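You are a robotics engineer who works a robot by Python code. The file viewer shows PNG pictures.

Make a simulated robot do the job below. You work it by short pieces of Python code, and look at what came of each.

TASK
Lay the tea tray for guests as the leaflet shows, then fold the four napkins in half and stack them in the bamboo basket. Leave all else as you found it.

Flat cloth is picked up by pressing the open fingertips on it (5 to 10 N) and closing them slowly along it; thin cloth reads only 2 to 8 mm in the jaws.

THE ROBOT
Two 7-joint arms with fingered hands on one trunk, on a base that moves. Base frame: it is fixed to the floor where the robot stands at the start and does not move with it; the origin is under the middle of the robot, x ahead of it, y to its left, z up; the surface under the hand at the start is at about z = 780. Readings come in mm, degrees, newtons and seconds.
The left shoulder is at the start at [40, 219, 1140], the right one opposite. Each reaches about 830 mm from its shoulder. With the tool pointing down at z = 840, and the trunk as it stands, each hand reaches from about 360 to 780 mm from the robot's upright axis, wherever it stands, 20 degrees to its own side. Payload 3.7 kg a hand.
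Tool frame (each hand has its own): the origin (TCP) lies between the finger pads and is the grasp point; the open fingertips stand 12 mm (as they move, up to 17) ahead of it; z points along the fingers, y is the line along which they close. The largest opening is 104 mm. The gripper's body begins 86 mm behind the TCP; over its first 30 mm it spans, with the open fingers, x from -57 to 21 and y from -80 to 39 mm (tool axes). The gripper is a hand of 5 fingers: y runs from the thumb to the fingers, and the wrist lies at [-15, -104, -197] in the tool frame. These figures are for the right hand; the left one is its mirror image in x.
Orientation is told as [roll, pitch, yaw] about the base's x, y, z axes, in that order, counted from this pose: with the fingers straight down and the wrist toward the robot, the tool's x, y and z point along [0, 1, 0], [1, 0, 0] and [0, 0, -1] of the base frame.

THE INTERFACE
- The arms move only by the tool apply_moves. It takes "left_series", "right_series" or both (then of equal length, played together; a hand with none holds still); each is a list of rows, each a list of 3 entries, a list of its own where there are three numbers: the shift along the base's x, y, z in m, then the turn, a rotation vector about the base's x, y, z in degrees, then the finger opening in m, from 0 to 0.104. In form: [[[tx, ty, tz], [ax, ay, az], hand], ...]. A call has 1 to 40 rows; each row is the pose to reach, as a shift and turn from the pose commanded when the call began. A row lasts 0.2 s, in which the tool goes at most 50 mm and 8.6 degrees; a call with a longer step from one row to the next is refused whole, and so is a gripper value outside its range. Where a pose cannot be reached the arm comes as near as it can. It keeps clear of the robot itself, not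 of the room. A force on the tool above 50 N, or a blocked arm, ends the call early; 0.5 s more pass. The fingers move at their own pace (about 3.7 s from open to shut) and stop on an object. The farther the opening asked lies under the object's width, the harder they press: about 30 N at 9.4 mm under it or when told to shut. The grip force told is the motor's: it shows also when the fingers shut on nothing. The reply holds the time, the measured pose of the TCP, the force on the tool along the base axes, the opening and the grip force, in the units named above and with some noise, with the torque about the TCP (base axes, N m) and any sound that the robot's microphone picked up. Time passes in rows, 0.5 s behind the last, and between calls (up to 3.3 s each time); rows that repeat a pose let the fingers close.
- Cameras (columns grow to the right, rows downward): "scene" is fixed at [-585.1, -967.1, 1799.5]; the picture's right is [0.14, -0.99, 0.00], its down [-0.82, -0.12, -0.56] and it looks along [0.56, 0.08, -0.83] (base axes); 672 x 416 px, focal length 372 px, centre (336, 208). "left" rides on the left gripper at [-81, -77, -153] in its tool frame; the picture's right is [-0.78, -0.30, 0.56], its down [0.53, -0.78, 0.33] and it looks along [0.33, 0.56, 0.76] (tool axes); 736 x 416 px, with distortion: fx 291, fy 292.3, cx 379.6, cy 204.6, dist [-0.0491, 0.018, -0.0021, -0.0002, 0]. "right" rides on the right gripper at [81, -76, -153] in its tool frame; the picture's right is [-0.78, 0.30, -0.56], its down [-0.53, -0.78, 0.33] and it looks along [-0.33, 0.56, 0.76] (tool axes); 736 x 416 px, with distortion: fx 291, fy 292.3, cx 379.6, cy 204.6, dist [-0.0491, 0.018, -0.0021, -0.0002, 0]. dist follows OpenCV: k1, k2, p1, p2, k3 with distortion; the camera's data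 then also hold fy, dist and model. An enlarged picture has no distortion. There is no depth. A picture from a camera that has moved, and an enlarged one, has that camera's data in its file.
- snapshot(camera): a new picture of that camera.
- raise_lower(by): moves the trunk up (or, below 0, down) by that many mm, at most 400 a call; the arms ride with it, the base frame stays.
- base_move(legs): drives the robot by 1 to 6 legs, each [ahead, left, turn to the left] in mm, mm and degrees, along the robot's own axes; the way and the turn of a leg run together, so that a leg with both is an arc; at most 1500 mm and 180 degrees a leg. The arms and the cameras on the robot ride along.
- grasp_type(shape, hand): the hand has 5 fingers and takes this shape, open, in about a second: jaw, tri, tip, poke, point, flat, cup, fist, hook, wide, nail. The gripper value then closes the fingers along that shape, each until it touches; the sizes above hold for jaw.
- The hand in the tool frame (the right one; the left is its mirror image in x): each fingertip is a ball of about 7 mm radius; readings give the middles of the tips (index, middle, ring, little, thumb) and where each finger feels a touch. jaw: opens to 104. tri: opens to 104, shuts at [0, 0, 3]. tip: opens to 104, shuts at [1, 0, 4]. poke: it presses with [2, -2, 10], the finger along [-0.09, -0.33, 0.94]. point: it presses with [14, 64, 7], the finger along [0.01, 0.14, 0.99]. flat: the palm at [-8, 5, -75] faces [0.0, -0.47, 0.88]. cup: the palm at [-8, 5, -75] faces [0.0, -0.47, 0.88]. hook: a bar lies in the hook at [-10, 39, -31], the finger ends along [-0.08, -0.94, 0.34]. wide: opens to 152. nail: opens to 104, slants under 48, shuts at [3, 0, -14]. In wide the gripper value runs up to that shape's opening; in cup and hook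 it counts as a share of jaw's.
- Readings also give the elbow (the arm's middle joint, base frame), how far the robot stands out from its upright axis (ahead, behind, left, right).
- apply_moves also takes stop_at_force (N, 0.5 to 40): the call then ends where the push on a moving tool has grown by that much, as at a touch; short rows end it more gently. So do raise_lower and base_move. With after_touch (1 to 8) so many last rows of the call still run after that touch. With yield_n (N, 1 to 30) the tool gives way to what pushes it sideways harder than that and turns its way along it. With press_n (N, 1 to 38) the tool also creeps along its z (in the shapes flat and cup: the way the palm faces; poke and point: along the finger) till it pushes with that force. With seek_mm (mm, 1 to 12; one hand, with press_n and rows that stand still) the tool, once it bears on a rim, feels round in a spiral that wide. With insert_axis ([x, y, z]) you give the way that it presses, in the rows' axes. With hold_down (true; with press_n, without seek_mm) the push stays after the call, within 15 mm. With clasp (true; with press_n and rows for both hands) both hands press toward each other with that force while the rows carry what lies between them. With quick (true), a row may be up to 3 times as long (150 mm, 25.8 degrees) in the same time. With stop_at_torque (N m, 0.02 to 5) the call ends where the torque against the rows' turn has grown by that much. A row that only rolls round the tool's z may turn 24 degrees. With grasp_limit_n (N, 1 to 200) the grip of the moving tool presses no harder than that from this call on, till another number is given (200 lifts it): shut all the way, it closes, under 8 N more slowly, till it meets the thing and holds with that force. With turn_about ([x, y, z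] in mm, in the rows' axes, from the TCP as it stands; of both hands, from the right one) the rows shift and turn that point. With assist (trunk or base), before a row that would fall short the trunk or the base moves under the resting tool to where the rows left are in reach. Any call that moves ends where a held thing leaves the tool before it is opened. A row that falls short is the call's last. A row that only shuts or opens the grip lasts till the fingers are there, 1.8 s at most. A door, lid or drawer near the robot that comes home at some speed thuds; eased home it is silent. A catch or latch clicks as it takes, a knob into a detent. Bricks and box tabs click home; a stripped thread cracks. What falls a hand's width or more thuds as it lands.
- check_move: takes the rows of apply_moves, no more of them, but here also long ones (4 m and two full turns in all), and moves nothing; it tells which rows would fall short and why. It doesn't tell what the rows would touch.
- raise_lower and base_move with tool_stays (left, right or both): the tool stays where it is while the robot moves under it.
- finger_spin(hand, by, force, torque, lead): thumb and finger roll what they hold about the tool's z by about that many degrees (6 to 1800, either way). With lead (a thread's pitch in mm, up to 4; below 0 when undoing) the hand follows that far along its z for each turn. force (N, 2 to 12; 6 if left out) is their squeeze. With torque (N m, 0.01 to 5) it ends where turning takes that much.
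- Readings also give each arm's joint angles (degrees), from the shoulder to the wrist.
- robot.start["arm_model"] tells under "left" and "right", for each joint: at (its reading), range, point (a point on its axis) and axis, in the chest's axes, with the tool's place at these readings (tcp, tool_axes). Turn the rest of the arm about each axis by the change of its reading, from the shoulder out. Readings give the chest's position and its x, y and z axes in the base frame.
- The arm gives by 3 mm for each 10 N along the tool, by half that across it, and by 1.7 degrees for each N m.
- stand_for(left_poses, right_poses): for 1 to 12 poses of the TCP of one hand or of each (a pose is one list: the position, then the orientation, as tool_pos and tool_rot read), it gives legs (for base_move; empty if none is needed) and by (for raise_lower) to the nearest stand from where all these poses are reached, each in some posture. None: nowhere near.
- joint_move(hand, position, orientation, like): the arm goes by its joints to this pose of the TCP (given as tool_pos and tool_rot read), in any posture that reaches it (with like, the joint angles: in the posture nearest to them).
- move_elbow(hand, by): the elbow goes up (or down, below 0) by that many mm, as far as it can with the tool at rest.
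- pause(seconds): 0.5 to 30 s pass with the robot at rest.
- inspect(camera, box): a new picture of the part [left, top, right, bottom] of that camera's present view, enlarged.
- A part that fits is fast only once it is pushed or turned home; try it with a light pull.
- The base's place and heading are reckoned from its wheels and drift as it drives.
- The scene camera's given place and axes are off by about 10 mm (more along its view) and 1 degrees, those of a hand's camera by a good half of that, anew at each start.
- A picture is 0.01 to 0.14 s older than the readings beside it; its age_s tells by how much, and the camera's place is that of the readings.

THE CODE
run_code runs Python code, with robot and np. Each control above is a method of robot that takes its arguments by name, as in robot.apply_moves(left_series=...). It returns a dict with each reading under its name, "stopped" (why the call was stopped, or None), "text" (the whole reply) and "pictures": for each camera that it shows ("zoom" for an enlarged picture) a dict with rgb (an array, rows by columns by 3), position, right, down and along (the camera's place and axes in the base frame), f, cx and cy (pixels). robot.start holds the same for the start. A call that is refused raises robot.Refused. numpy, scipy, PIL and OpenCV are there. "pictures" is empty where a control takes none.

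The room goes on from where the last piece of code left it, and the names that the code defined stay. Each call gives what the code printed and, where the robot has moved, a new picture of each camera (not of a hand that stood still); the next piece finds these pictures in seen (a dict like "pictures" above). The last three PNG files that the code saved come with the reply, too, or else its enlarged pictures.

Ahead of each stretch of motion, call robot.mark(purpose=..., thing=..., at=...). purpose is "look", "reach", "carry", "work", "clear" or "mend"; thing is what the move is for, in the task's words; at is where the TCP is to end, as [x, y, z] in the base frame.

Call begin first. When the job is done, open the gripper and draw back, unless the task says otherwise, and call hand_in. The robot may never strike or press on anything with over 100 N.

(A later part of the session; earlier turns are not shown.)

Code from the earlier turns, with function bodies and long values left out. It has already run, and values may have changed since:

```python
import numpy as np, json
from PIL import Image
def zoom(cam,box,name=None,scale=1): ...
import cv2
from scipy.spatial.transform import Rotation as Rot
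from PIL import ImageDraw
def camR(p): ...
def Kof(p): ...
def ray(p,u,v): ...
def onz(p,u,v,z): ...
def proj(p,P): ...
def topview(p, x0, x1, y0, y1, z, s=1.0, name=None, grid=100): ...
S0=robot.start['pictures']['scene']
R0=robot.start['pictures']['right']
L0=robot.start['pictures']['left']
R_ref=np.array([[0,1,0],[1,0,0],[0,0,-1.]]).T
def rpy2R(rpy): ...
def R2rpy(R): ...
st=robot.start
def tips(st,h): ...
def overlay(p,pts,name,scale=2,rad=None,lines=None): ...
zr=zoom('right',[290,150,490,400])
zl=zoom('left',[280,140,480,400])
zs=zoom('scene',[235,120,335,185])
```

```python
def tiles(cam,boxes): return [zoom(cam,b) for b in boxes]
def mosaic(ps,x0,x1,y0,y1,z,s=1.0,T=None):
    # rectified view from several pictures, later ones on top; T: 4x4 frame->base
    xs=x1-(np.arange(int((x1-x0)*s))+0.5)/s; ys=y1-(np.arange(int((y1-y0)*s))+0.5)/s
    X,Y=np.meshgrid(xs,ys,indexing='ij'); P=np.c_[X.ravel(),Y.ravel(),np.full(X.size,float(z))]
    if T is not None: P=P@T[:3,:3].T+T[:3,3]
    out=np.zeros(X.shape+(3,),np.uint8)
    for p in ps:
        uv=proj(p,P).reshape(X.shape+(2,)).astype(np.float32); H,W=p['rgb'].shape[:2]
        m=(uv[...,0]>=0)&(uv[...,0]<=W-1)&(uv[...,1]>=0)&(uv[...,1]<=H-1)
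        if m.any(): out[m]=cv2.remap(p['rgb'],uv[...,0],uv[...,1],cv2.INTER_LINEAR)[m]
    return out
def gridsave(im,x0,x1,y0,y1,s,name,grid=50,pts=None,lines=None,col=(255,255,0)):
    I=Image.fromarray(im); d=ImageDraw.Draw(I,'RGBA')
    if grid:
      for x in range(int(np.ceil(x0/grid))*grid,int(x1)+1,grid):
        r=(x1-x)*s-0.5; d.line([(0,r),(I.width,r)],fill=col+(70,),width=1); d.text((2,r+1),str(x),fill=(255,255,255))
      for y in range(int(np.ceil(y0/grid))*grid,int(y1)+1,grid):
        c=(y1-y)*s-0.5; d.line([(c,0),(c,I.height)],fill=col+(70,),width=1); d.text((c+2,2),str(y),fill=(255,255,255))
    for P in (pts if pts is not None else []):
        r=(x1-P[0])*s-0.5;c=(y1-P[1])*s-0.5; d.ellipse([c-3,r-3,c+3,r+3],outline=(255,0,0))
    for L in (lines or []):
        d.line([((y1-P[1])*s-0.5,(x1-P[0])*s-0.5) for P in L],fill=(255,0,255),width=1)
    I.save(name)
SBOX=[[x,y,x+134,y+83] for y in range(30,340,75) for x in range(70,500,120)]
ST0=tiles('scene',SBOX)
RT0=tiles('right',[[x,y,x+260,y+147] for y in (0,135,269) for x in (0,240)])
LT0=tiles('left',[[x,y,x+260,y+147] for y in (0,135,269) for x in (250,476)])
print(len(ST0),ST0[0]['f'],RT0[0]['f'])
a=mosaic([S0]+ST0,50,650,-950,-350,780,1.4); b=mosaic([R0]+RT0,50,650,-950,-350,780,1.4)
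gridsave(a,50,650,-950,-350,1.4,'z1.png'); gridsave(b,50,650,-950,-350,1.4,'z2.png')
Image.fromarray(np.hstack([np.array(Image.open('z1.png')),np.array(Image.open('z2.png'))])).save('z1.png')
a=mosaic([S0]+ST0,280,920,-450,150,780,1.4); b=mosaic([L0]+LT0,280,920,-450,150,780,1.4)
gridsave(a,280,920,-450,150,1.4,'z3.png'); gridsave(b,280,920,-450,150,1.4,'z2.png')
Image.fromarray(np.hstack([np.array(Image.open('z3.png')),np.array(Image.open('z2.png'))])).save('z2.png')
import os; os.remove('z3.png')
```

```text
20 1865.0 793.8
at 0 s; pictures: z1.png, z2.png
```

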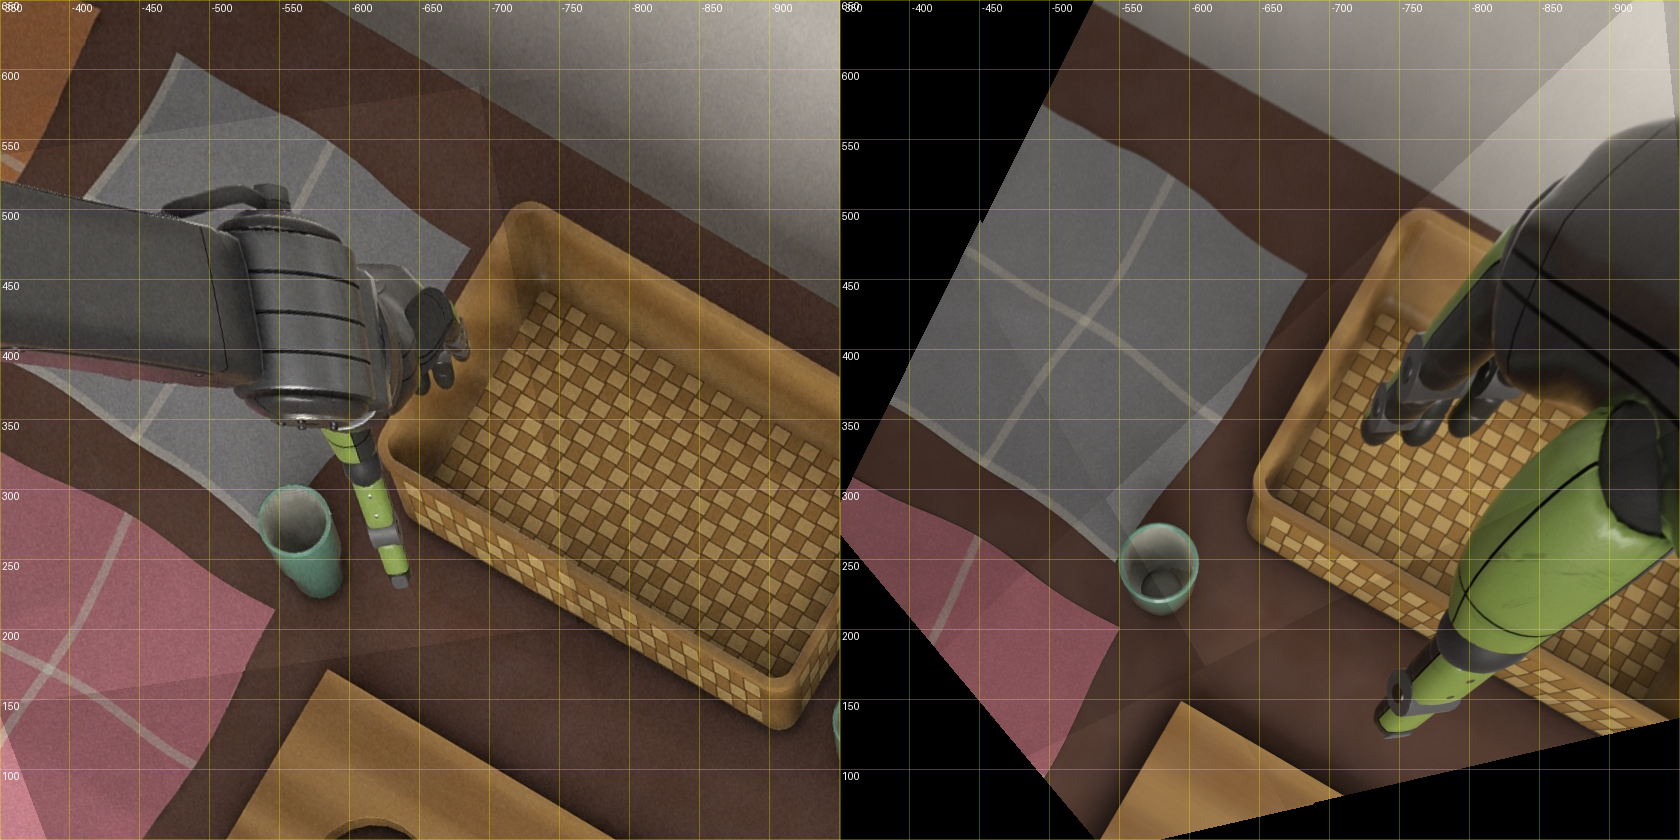

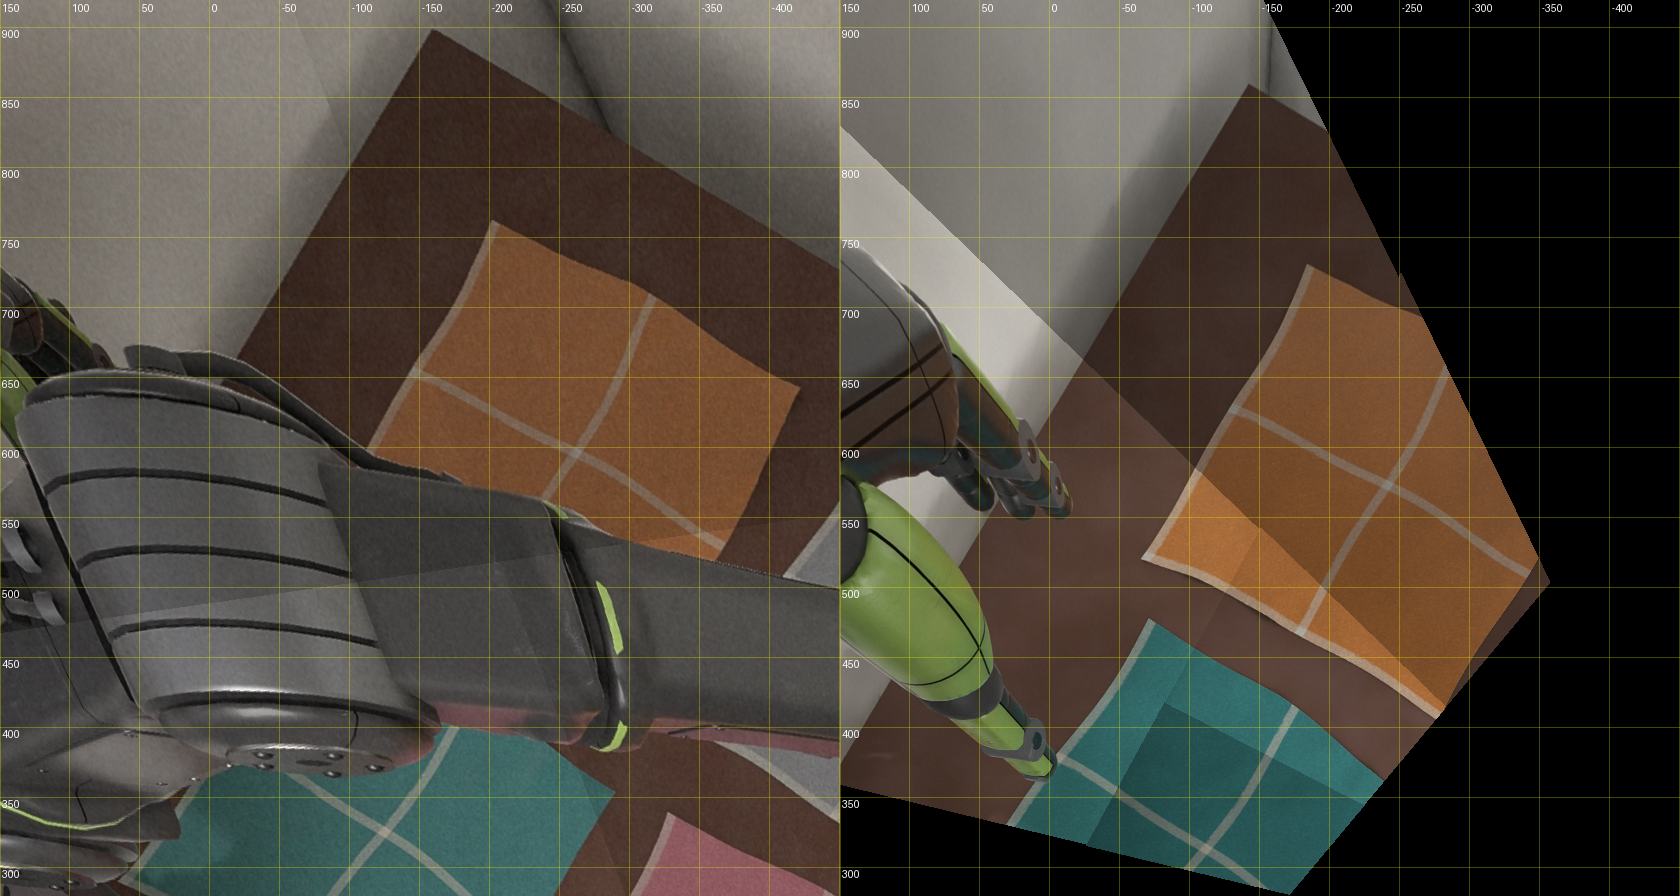

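```python
from scipy.optimize import least_squares
def camdir(p,P):
    d=camR(p)@(np.array(P,float)-p['position']); return d/np.linalg.norm(d)
def pixdir(p,u,v):
    o,d=ray(p,u,v); return camR(p)@d
def rect2P(c,r,x1,y1,s,z=780): return np.array([x1-(r+0.5)/s,y1-(c+0.5)/s,z])
VIEWS={'S':('scene',S0,0),'R0':('right',R0,0),'L0':('left',L0,0)}   # name: cam, picture(nominal pose), stand
OBS=[]  # (view, point, dir, sigma_rad)
ZP={}   # point: (offset over table, sigma)
def addrect(view,name,c,r,x1,y1,s,z=780,sig=1.0):
    p=VIEWS[view][1]; P=rect2P(c,r,x1,y1,s,z); OBS.append((view,name,camdir(p,P),sig/np.linalg.norm(P-p['position'])))
for n,a,b,z in [('pinkFR',(275,609),(280,628),(2,1)),('pinkFm',(128,515),(137,537),(2,1)),('grayFR',(471,248),(467,275),(2,1)),('grayFm',(331,143),(332,177),(2,1)),('grayNm',(133,441),(144,466),(2,1)),('trayFL',(328,670),(341,702),(15,15)),('bfloor',(547,291),(548,313),(5,5)),('cup1',(295,519),(319,562),(50,30))]:
    addrect('S',n,*a,650,-350,1.4); addrect('R0',n,*b,650,-350,1.4); ZP[n]=z
for n,a,b,z in [('tabFL',(432,30),(409,85),(0,.5)),('orFL',(492,220),(468,264),(2,1)),('orLm',(411,369),(389,406),(2,1)),('orC',(576,452),(546,485),(2,1)),('orRm',(724,547),(689,574),(2,1)),('tealC',(385,833),(366,849),(2,1))]:
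    addrect('S',n,*a,920,150,1.4); addrect('L0',n,*b,920,150,1.4); ZP[n]=z
# fingertips (known in the tool frame)
TIPOBS=[]  # (view, point in told base coords, dir, sigma)
def tipobs(view,p,P,u,v,sig=1.5,sc=2):
    TIPOBS.append((view,np.array(P),pixdir(p,(u+.5)/sc-.5,(v+.5)/sc-.5),sig/np.linalg.norm(P-p['position'])))
tr=tips(st,'right'); tl=tips(st,'left')
for i,(u,v) in {0:(748,152),1:(801,188),2:(862,215),4:(592,708)}.items(): tipobs('R0',zr,tr[i],u,v,3)
for i,(u,v) in {0:(692,172),1:(642,208),2:(586,233),4:(846,696)}.items(): tipobs('L0',zl,tl[i],u,v,3)
SCTIP=[('R0',tr[4],pixdir(zs,565/2,622/2),2/1100),('R0',tr[2],pixdir(zs,783/2,265/2),2/1100)]
def corrcam(p,c):
    R=camR(p); q=dict(p); Rn=Rot.from_rotvec(np.radians(c[3:])).as_matrix().T@R
    q['position']=np.array(p['position'])+R.T@c[:3]; q['right'],q['down'],q['along']=Rn; return q
def T2(x,y,th,c=(0,0)):
    T=np.eye(4); T[:3,:3]=Rot.from_euler('z',th,degrees=True).as_matrix(); cc=np.array([c[0],c[1],0.]); T[:3,3]=cc-T[:3,:3]@cc+[x,y,0]; return T
def xfcam(p,T):
    q=dict(p); q['position']=T[:3,:3]@p['position']+T[:3,3]
    for k in ('right','down','along'): q[k]=T[:3,:3]@p[k]
    return q
STANDS={0:(0,0)}
ZOBS=[]
def solve(verbose=True):
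    global CAL
    pts=sorted({o[1] for o in OBS}); hv=[v for v in VIEWS if VIEWS[v][0]!='scene']; sts=[s for s in STANDS if s!=0]
    def unpack(x):
        d={'scene':x[0:6],'right':x[6:12],'left':x[12:18],'tz':x[18]};i=19
        d['st']={0:np.zeros(3)}
        for s in sts: d['st'][s]=x[i:i+3];i+=3
        d['v']={}
        for v in hv: d['v'][v]=x[i:i+6];i+=6
        d['P']={n:x[i+3*k:i+3*k+3] for k,n in enumerate(pts)}
        return d
    def cams(d):
        C={};TT={}
        for v,(cam,p,s) in VIEWS.items():
            q=corrcam(p,d[cam])
            if cam!='scene':
                e=d['v'][v]; T=np.eye(4); T[:3,:3]=Rot.from_rotvec(np.radians(e[3:])).as_matrix(); c=p['position']+150*p['along']; T[:3,3]=c-T[:3,:3]@c+e[:3]
                T=T2(*d['st'][s],STANDS[s])@T; TT[v]=T; q=xfcam(q,T)
            C[v]=(camR(q),q['position'])
        return C,TT
    def cd(C,P):
        a=C[0]@(P-C[1]); return a/np.linalg.norm(a)
    def res(x):
        d=unpack(x);C,TT=cams(d);r=[]
        for v,n,dr,sg in OBS: r.append((cd(C[v],d['P'][n])-dr)/sg)
        for v,P,dr,sg in TIPOBS: r.append((cd(C[v],TT[v][:3,:3]@P+TT[v][:3,3])-dr)/sg)
        for v,P,dr,sg in SCTIP: r.append((cd(C['S'],TT[v][:3,:3]@P+TT[v][:3,3])-dr)/sg)
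        for n in pts:
            if n in ZP: r.append([(d['P'][n][2]-d['tz']-ZP[n][0])/ZP[n][1]])
        r.append(d['scene']/[8,8,15,.8,.8,.8]); r.append(d['right']/[4,4,6,.5,.5,.5]); r.append(d['left']/[4,4,6,.5,.5,.5]); r.append([(d['tz']-780)/4])
        for s in sts: r.append(d['st'][s]/[20,20,2])
        for v in hv: r.append(d['v'][v]/[2,2,2,.2,.2,.2])
        return np.concatenate(r)
    x0=np.zeros(19+3*len(sts)+6*len(hv)+3*len(pts)); x0[18]=780;i=19+3*len(sts)+6*len(hv)
    for k,n in enumerate(pts):
        o=[o for o in OBS if o[1]==n][0]; p=VIEWS[o[0]][1]; dd=camR(p).T@o[2]; z=780+ZP.get(n,(30,))[0]
        x0[i+3*k:i+3*k+3]=p['position']+dd*(z-p['position'][2])/dd[2]
    s=least_squares(res,x0,loss='soft_l1'); CAL=unpack(s.x); CAL['C'],CAL['TT']=cams(CAL)
    if verbose:
        print('cost',s.cost,'n',len(s.fun))
        for k in ('scene','right','left','tz','st','v'): print(k,CAL[k])
        rr=s.fun[:3*len(OBS)].reshape(-1,3)
        print('big',[(o[0],o[1],round(float(np.linalg.norm(q)),1)) for o,q in zip(OBS,rr) if np.linalg.norm(q)>1.8])
    return CAL
np.set_printoptions(precision=2,suppress=True,linewidth=160)
solve(); print(CAL['P'])
```

```text
cost 8.178748377212703 n 159
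scene [-2.83 -1.34 -4.   -0.2  -0.15 -0.5 ]
right [ 1.55 -4.69 -6.41  0.53 -0.39  0.27]
left [-1.07 -5.25 -9.37  0.05  0.07 -0.38]
tz 777.5438284368291
st {0: array([0., 0., 0.])}
v {'R0': array([-0.2 ,  0.91, -0.2 ,  0.1 , -0.02,  0.02]), 'L0': array([ 0.19, -1.15,  0.65, -0.04,  0.01,  0.04])}
big []
{'bfloor': array([ 430.92, -733.85,  784.57]), 'cup1': array([ 232.44, -572.21,  825.42]), 'grayFR': array([ 465.84, -677.8 ,  779.37]), 'grayFm': array([ 539.21, -577.77,  779.58]), 'grayNm': array([ 325.51, -438.77,  779.52]), 'orC': array([ 584.7 , -252.42,  779.15]), 'orFL': array([ 748.16, -192.57,  779.65]), 'orLm': array([ 642.19, -134.71,  779.28]), 'orRm': array([ 518.2 , -358.96,  779.54]), 'pinkFR': array([ 205.9 , -540.7 ,  779.77]), 'pinkFm': array([ 272.81, -434.73,  779.52]), 'tabFL': array([ 885.19, -147.76,  777.62]), 'tealC': array([ 311.86, -118.88,  779.5 ]), 'trayFL': array([ 148.53, -586.1 ,  800.14])}
at 0 s; pictures: none, as the robot has not moved
```

```python
def SC(p): return corrcam(p,CAL['scene'])
TH=-31.0
TT_=T2(0,0,TH)
def uv2b(u,v,z=0): return (TT_@np.array([u,v,z,1.]))[:3]
def b2uv(P): return TT_[:3,:3].T@np.array(P,float)
m=mosaic([SC(p) for p in [S0]+ST0],100,950,-1300,450,778,0.9,TT_); gridsave(m,100,950,-1300,450,0.9,'z1.png',100)
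m=mosaic([SC(p) for p in [S0]+ST0],180,720,-1300,-350,800,1.7,TT_); gridsave(m,180,720,-1300,-350,1.7,'z2.png',50)
```

```text
at 0 s; pictures: z1.png, z2.png
```

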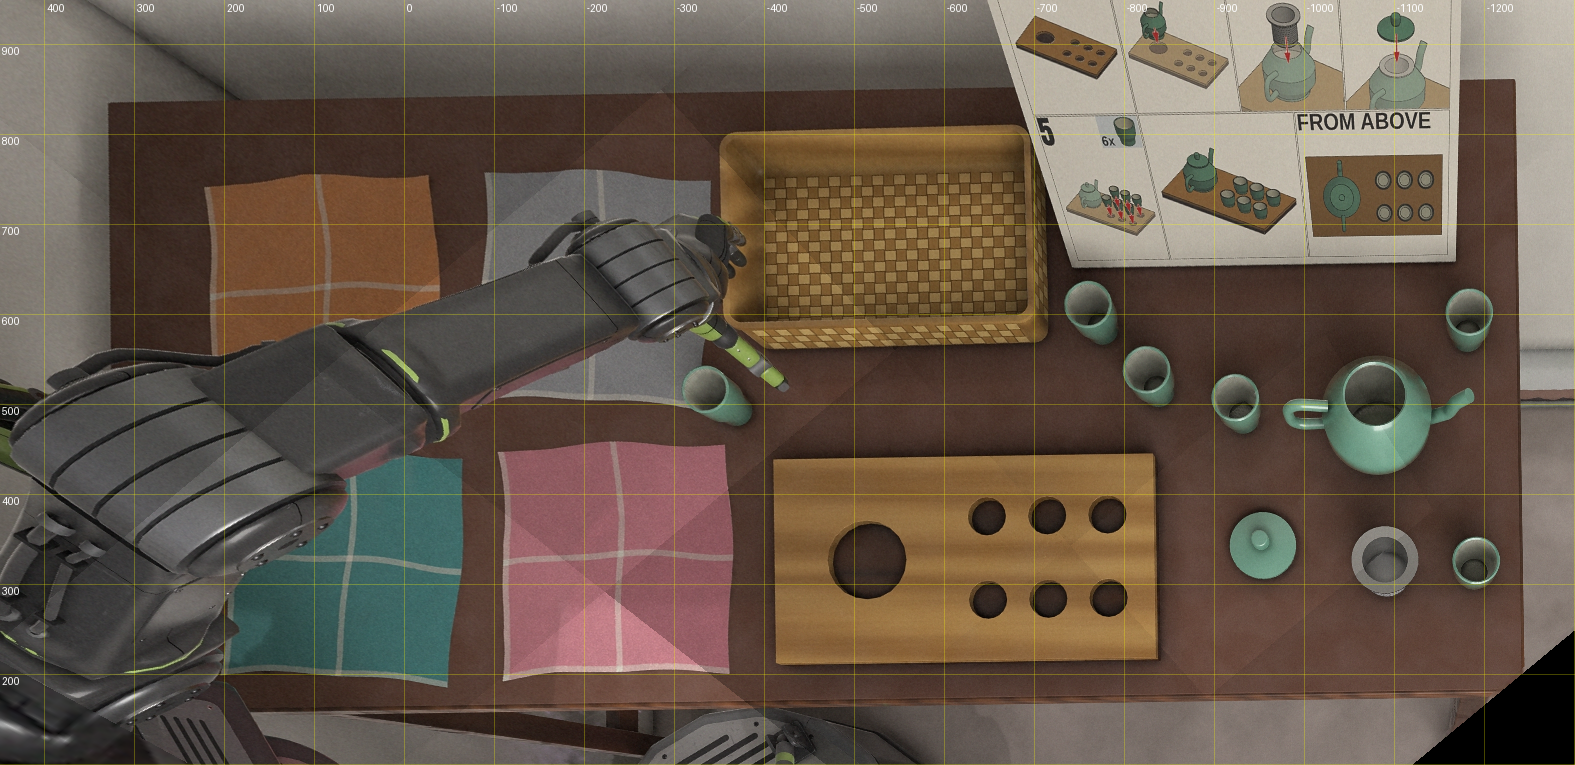

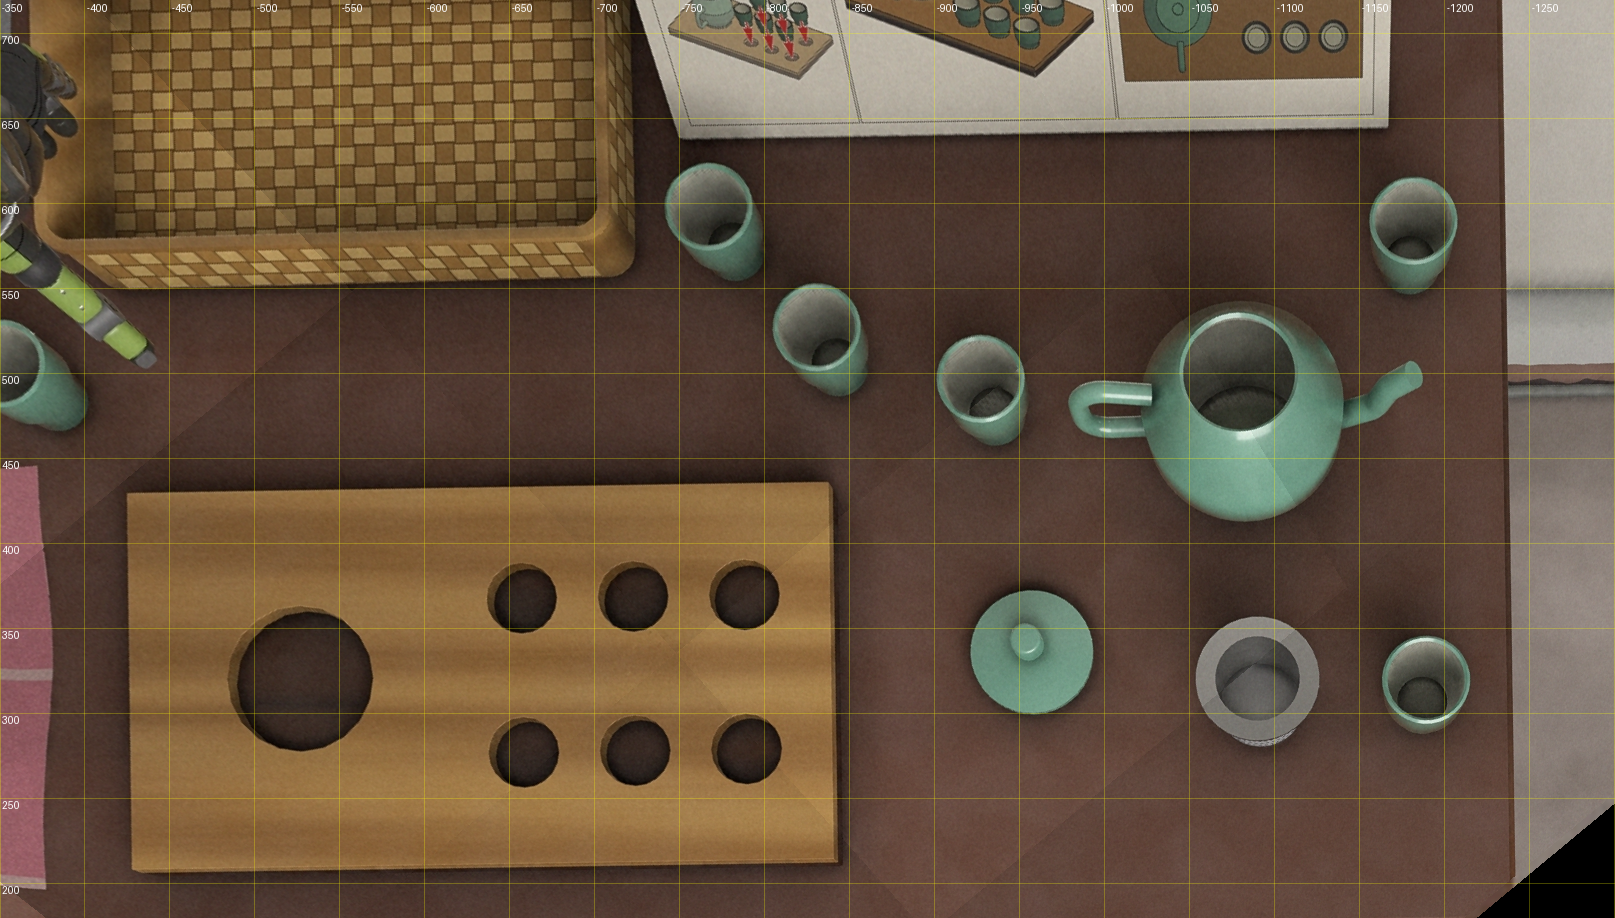

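```python
TH=-30.0; TT_=T2(0,0,TH)
m=mosaic([SC(S0)],-900,1300,-2300,900,0,0.45,TT_); gridsave(m,-900,1300,-2300,900,0.45,'z1.png',200)
a=zoom('scene',[0,0,336,416],'z2.png',2)
print(b2uv(SC(S0)['position']))
```

```text
[  -25.81 -1128.56  1803.56]
at 0 s; pictures: z1.png, z2.png
```

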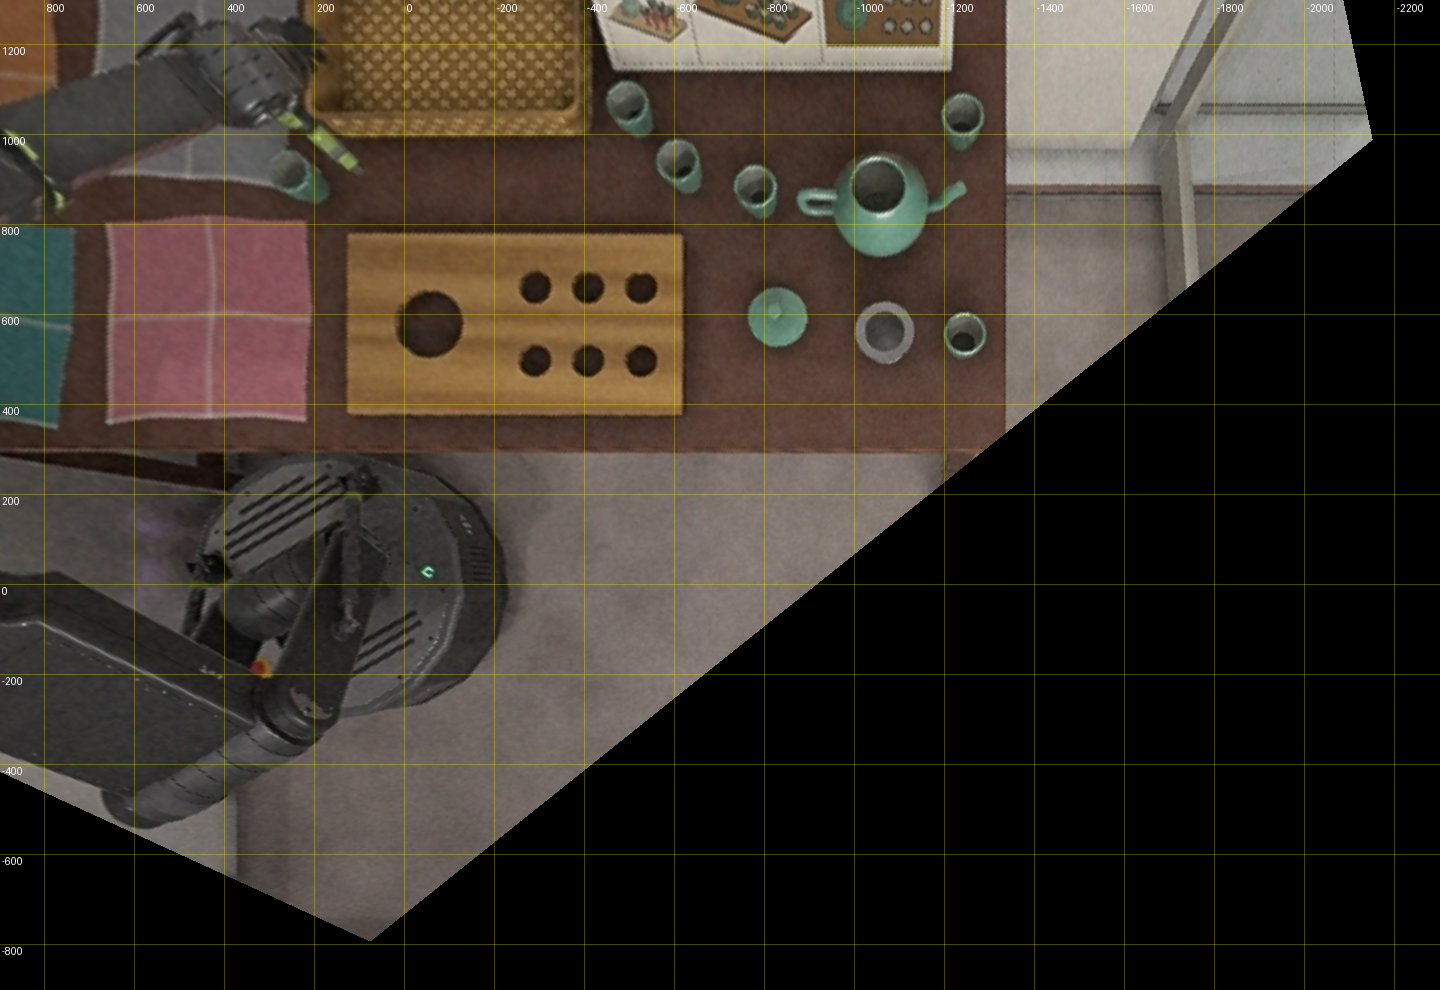

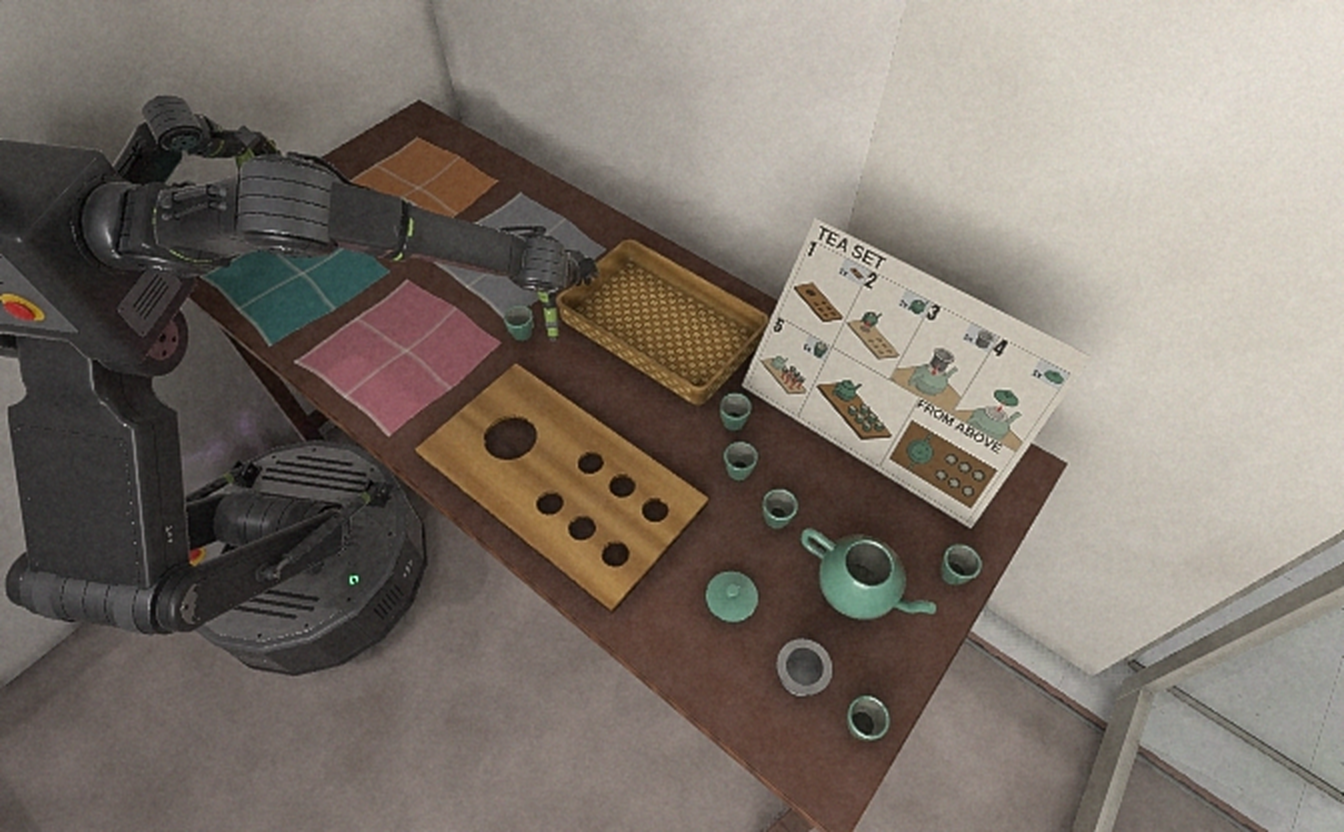

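```python
AM=robot.start['arm_model']
def fk(h,q,full=False):
    m=AM[h]; R=np.eye(3); t=np.zeros(3); pts=[];axs=[]
    for i in range(7):
        a=np.array(m['axis'][i]); a=a/np.linalg.norm(a); p=np.array(m['point'][i])
        pts.append(R@p+t); axs.append(R@a)
        Ri=Rot.from_rotvec(a*np.radians(q[i]-m['at'][i])).as_matrix()
        t=R@(p-Ri@p)+t; R=R@Ri
    P=R@np.array(m['tcp'])+t; Rt=R@np.array(m['tool_axes']).T
    return (P,Rt,np.array(pts),np.array(axs)) if full else (P,Rt)
def ik(h,P,R,q0,it=60,mid=0.0):
    rg=np.array(AM[h]['range']); q=np.clip(np.array(q0,float),rg[:,0]+1,rg[:,1]-1)
    for k in range(it):
        p,r,pts,axs=fk(h,q,True)
        e=np.r_[P-p,200*Rot.from_matrix(R@r.T).as_rotvec()]
        if np.linalg.norm(e)<0.3 and (mid==0 or k>15): break
        J=np.r_[np.cross(axs,p-pts).T,200*axs.T]
        n=np.linalg.norm(e); 
        if n>80: e=e*80/n
        act=np.ones(7)
        for _ in range(3):
            Ja=J*act; Ji=Ja.T@np.linalg.inv(Ja@Ja.T+100*np.eye(6)); dq=np.degrees(Ji@e)
            if mid:
                g=-mid*((q-rg.mean(1))/(rg[:,1]-rg[:,0])*2)**5*10; dq=dq+(np.diag(act)-np.linalg.pinv(Ja)@Ja)@g
            bad=((q+dq<rg[:,0]+1)|(q+dq>rg[:,1]-1))&(act>0)
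            if not bad.any(): break
            act[bad]=0
        q=np.clip(q+dq*act,rg[:,0]+1,rg[:,1]-1)
    p,r=fk(h,q); return q,np.linalg.norm(P-p),np.degrees(np.linalg.norm(Rot.from_matrix(R@r.T).as_rotvec()))
# rim circles from the scene camera
def fitcircle(P):
    P=np.array(P)[:,:2]; A=np.c_[2*P,np.ones(len(P))]; s=np.linalg.lstsq(A,(P**2).sum(1),rcond=None)[0]; return s[:2],np.sqrt(s[2]+s[:2]@s[:2])
Sc=SC(S0)
TOLD=T2(0,0,-31)
def lift(c,r,z,zr=800):
    P=(TOLD@np.r_[rect2P(c,r,720,-350,1.7,zr),1])[:3]; o=Sc['position']; return b2uv(o+(P-o)*(z-o[2])/(zr-o[2])),(z-o[2])/(zr-o[2])
for n,c,r,d,z in [('cupA',709,207,88,826),('cupB',817,327,87,826),('cupC',981,379,87,826),('cupD',1413,221,87,826),('cupE',1426,680,87,826),('potrim',1239,373,120,868),('strainer',1257,678,124,820),('lid',1032,652,123,790),('knob',1025,638,30,806),('big',301,678,145,800),('n1',524,752,69,800),('n2',635,751,69,800),('n3',746,749,69,800),('f1',522,598,69,800),('f2',633,596,69,800),('f3',744,595,69,800)]:
    P,k=lift(c,r,z); print(n,P,'dia',round(d/1.7*k,1))
print(b2uv(CAL['P']['cup1']))
a=zoom('scene',[385,255,480,315],'z1.png',2); b=zoom('scene',[345,190,435,270],'z2.png',2); c=zoom('scene',[345,280,455,375],'z3.png',2)
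ZPOT,ZCUP,ZSTR=a,b,c
```

```text
cupA [ 568.65 -786.76  826.  ] dia 50.4
cupB [ 498.82 -847.44  826.  ] dia 49.9
cupC [ 467.39 -940.87  826.  ] dia 49.9
cupD [  553.59 -1189.95   826.  ] dia 49.9
cupE [  290.49 -1192.81   826.  ] dia 49.9
potrim [  447.02 -1090.45   868.  ] dia 65.8
strainer [  295.29 -1095.81   820.  ] dia 71.5
lid [ 322.86 -961.43  790.  ] dia 73.1
knob [ 325.61 -960.11  806.  ] dia 17.5
big [ 311.63 -532.87  800.  ] dia 85.3
n1 [ 265.82 -663.27  800.  ] dia 40.6
n2 [ 265.27 -728.56  800.  ] dia 40.6
n3 [ 265.3  -793.87  800.  ] dia 40.6
f1 [ 356.41 -663.67  800.  ] dia 40.6
f2 [ 356.45 -728.98  800.  ] dia 40.6
f3 [ 355.9  -794.27  800.  ] dia 40.6
[ 487.4  -379.32  825.42]
at 0 s; pictures: z1.png, z2.png, z3.png
```

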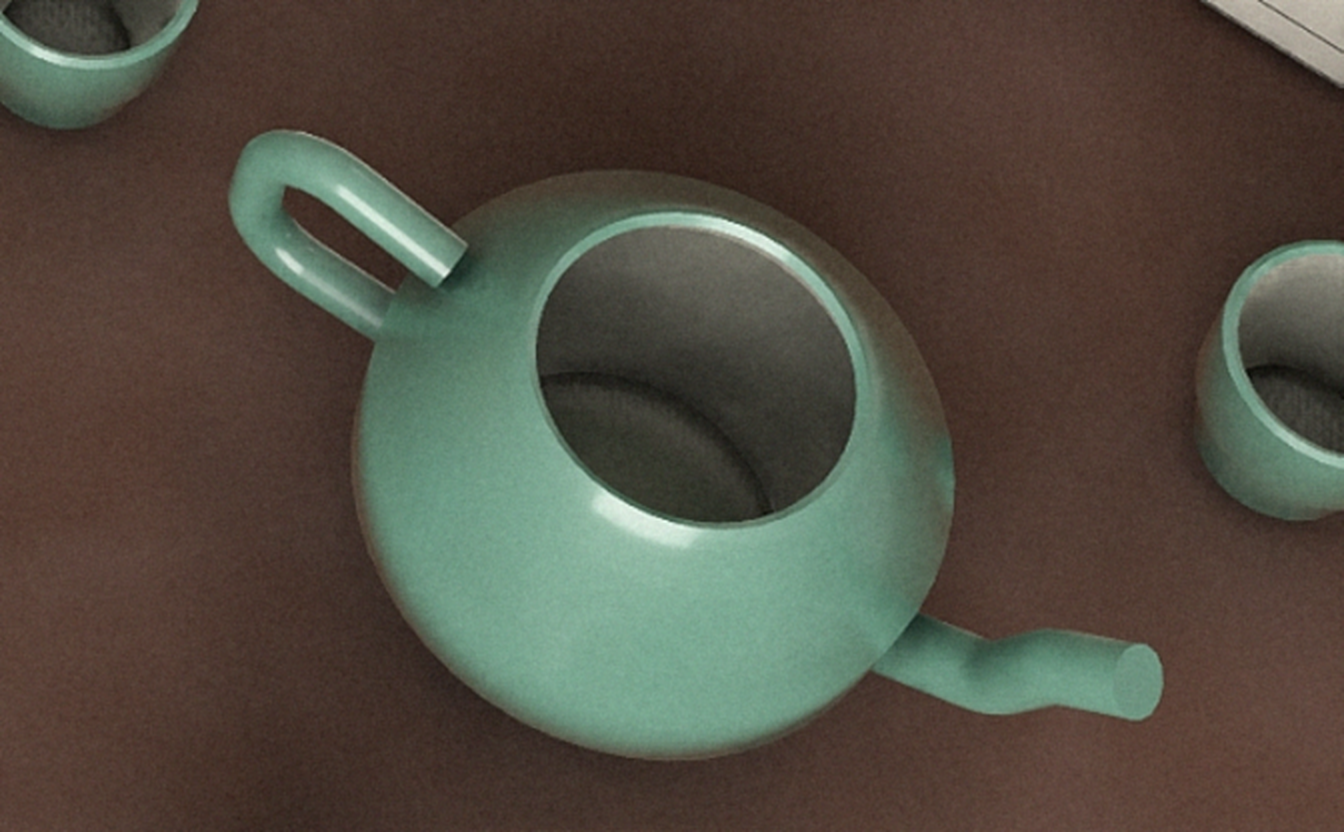

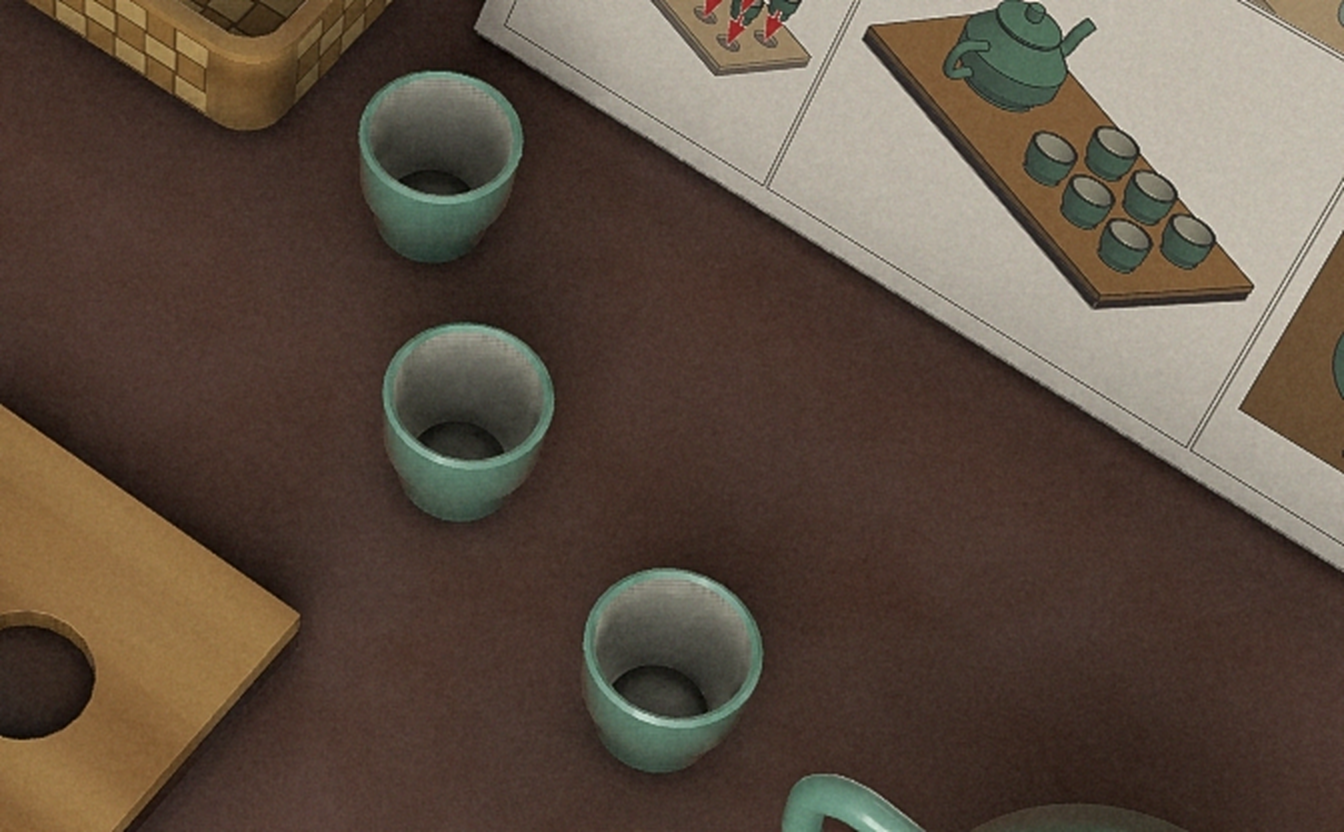

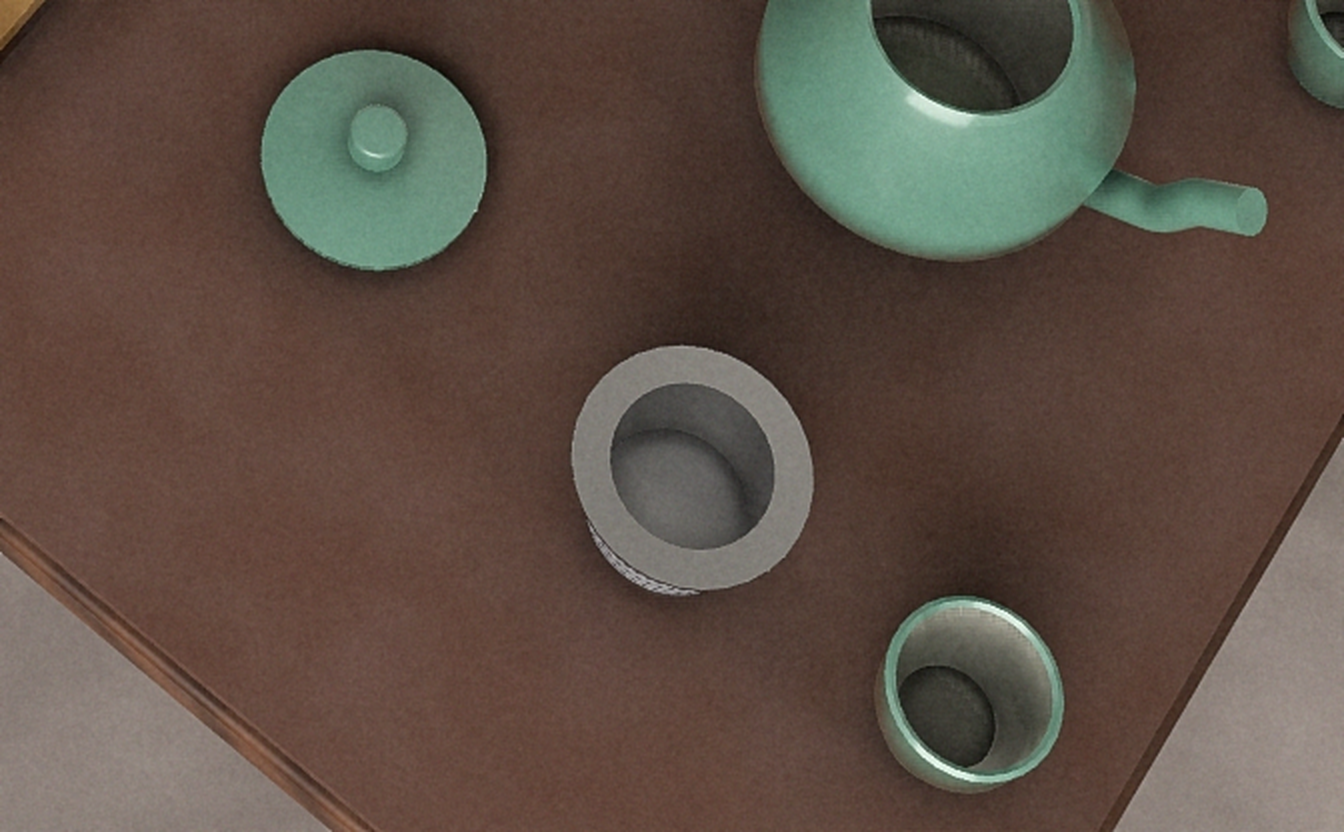

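```python
def Rt(yaw=0,pitch=0,roll=0):  # orientation in table axes
    return rpy2R([roll,pitch,yaw])
def chestpose(stand,P,R,cz=1140):
    u0,v0,hd=stand; Rz=Rot.from_euler('z',hd,degrees=True).as_matrix()
    return Rz.T@(np.array(P,float)-[u0,v0,cz]),Rz.T@R
rng=np.random.default_rng(0)
def margin(h,q):
    rg=np.array(AM[h]['range']); return np.min(np.minimum(q-rg[:,0],rg[:,1]-q))
def seqik(h,stand,poses,q0,cz=1140,step=60,show=True):
    q=np.array(q0,float); p,r=fk(h,q); worst=0; out=[]
    for n,P,R in poses:
        Pc,Rc=chestpose(stand,P,R,cz); rv=Rot.from_matrix(Rc@r.T).as_rotvec()
        k=int(max(np.linalg.norm(Pc-p)/step,np.degrees(np.linalg.norm(rv))/15,1))+1; w=0
        for i in range(1,k+1):
            q,e,a=ik(h,p+(Pc-p)*i/k,Rot.from_rotvec(rv*i/k).as_matrix()@r,q,it=25,mid=0.3); w=max(w,e+a)
        p,r=Pc,Rc; worst=max(worst,w); el=fk(h,q,True)[2][3]
        out.append((n,w,margin(h,q)))
        if show: print(n,'err %.1f'%w,'marg %.0f'%margin(h,q),q.round(0),'elbow',(el+[0,0,cz]).round(0))
    return out
posesR=[('pot',(447,-1090,820),Rt(0)),('big',(312,-533,830),Rt(90)),('str',(295,-1096,820),Rt(0)),('strpot',(312,-533,930),Rt(0)),('lid',(323,-961,800),Rt(0)),('E',(290,-1193,815),Rt(0)),('n1',(266,-663,825),Rt(0)),('D',(554,-1190,815),Rt(0)),('n3',(266,-794,825),Rt(0)),('A',(569,-787,815),Rt(0)),('f1',(356,-663,825),Rt(0)),('c1',(487,-379,815),Rt(20))]
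import time;t=time.time()
for stand in [(-100,-680,0),(-150,-700,0),(-100,-620,-10)]:
    print(stand); seqik('right',stand,posesR,AM['right']['at'])
print(time.time()-t)
```

```text
(-100, -680, 0)
pot err 0.0 marg 6 [-60. 139.   6.  87.  28.  -2. 110.] elbow [ 257. -423. 1245.]
big err 196.6 marg 2 [-62. 145.  47. 124.  99.  -5. -11.] elbow [ 285. -383. 1255.]
str err 150.0 marg 27 [-25. 108. -15. 117.  33. -22.  77.] elbow [  98. -518. 1220.]
strpot err 173.7 marg 2 [-64. 145.  64. 129.  56. -45. 109.] elbow [ 287. -380. 1255.]
lid err 137.3 marg 4 [-62. 127.  20. 124.  19. -41. 111.] elbow [ 223. -464. 1219.]
E err 0.0 marg 34 [-24. 113. -27. 101.  25.  -0.  85.] elbow [ 104. -511. 1242.]
n1 err 144.4 marg 5 [-61. 137.  42. 139.  36. -43. 117.] elbow [ 259. -421. 1244.]
D err 113.3 marg 2 [-64. 145.  -3.  67.  50.  10.  97.] elbow [ 283. -396. 1237.]
n3 err 43.7 marg 1 [-65. 140.  36. 139.  31. -55. 120.] elbow [ 272. -412. 1233.]
A err 158.6 marg 1 [-65. 140.  39. 100.  45. -23.  95.] elbow [ 273. -412. 1233.]
f1 err 146.8 marg 1 [-65. 140.  46. 127.  40. -39. 111.] elbow [ 273. -410. 1235.]
c1 err 402.8 marg 1 [-65. 140.  54. 120.  32. -20. 103.] elbow [ 273. -409. 1238.]
(-150, -700, 0)
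pot err 38.9 marg 7 [-58. 140.   9.  87.  56.  -5.  84.] elbow [ 259. -417. 1253.]
big err 256.3 marg 7 [-58. 140.  45. 125. 115.  -4. -30.] elbow [ 262. -409. 1262.]
str err 209.4 marg 20 [-46. 116.   6. 111.  36. -21.  82.] elbow [ 154. -500. 1225.]
strpot err 212.4 marg 4 [-62. 143.  61. 127.  54. -39. 107.] elbow [ 276. -394. 1258.]
lid err 175.0 marg 1 [-65. 137.  24. 115.  26. -36. 112.] elbow [ 262. -427. 1225.]
E err 0.0 marg 25 [-41. 118. -10.  97.  30.  -1.  88.] elbow [ 151. -496. 1241.]
n1 err 145.6 marg 2 [-64. 142.  46. 131.  40. -41. 115.] elbow [ 278. -401. 1240.]
D err 115.9 marg 2 [-64. 142.   9.  69. 122.  -2.  18.] elbow [ 275. -410. 1232.]
n3 err 72.3 marg 1 [-65. 144.  39. 130.  36. -49. 117.] elbow [ 285. -392. 1239.]
A err 185.6 marg 1 [-65. 144.  39.  95.  48. -21.  95.] elbow [ 285. -392. 1239.]
f1 err 171.4 marg 1 [-65. 144.  47. 120.  43. -35. 109.] elbow [ 286. -391. 1241.]
c1 err 419.1 marg 1 [-65. 144.  54. 115.  33. -19. 103.] elbow [ 286. -389. 1244.]
(-100, -620, -10)
pot err 41.7 marg 2 [-62. 141.  14.  81. -40.   3. 170.] elbow [ 270. -412. 1241.]
big err 220.1 marg 1 [-62. 141.  48. 130. -92.   5. 171.] elbow [ 272. -404. 1249.]
str err 174.2 marg 17 [-49. 128.   0. 102.  -2.  -5. 122.] elbow [ 200. -466. 1253.]
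strpot err 174.0 marg 2 [-64. 145.  64. 131.  53. -41. 104.] elbow [ 286. -382. 1253.]
lid err 138.4 marg 1 [-65. 134.  24. 112.  25. -28. 102.] elbow [ 251. -440. 1221.]
E err 0.0 marg 12 [-54. 125.  -2.  83.  28.  13.  89.] elbow [ 196. -477. 1232.]
n1 err 138.9 marg 5 [-61. 138.  41. 138.  33. -39. 112.] elbow [ 262. -417. 1247.]
D err 147.4 marg 5 [-61. 138.  14.  74. 117.  -2.  11.] elbow [ 259. -423. 1241.]
n3 err 114.0 marg 1 [-65. 144.  36. 133.  29. -48. 115.] elbow [ 285. -394. 1238.]
A err 184.0 marg 1 [-65. 144.  41.  99.  45. -19.  91.] elbow [ 285. -393. 1239.]
f1 err 166.4 marg 1 [-65. 144.  46. 125.  38. -35. 107.] elbow [ 285. -392. 1241.]
c1 err 399.1 marg 1 [-65. 144.  55. 121.  31. -19. 101.] elbow [ 285. -390. 1244.]
4.418095827102661
at 0 s; pictures: none, as the robot has not moved
```

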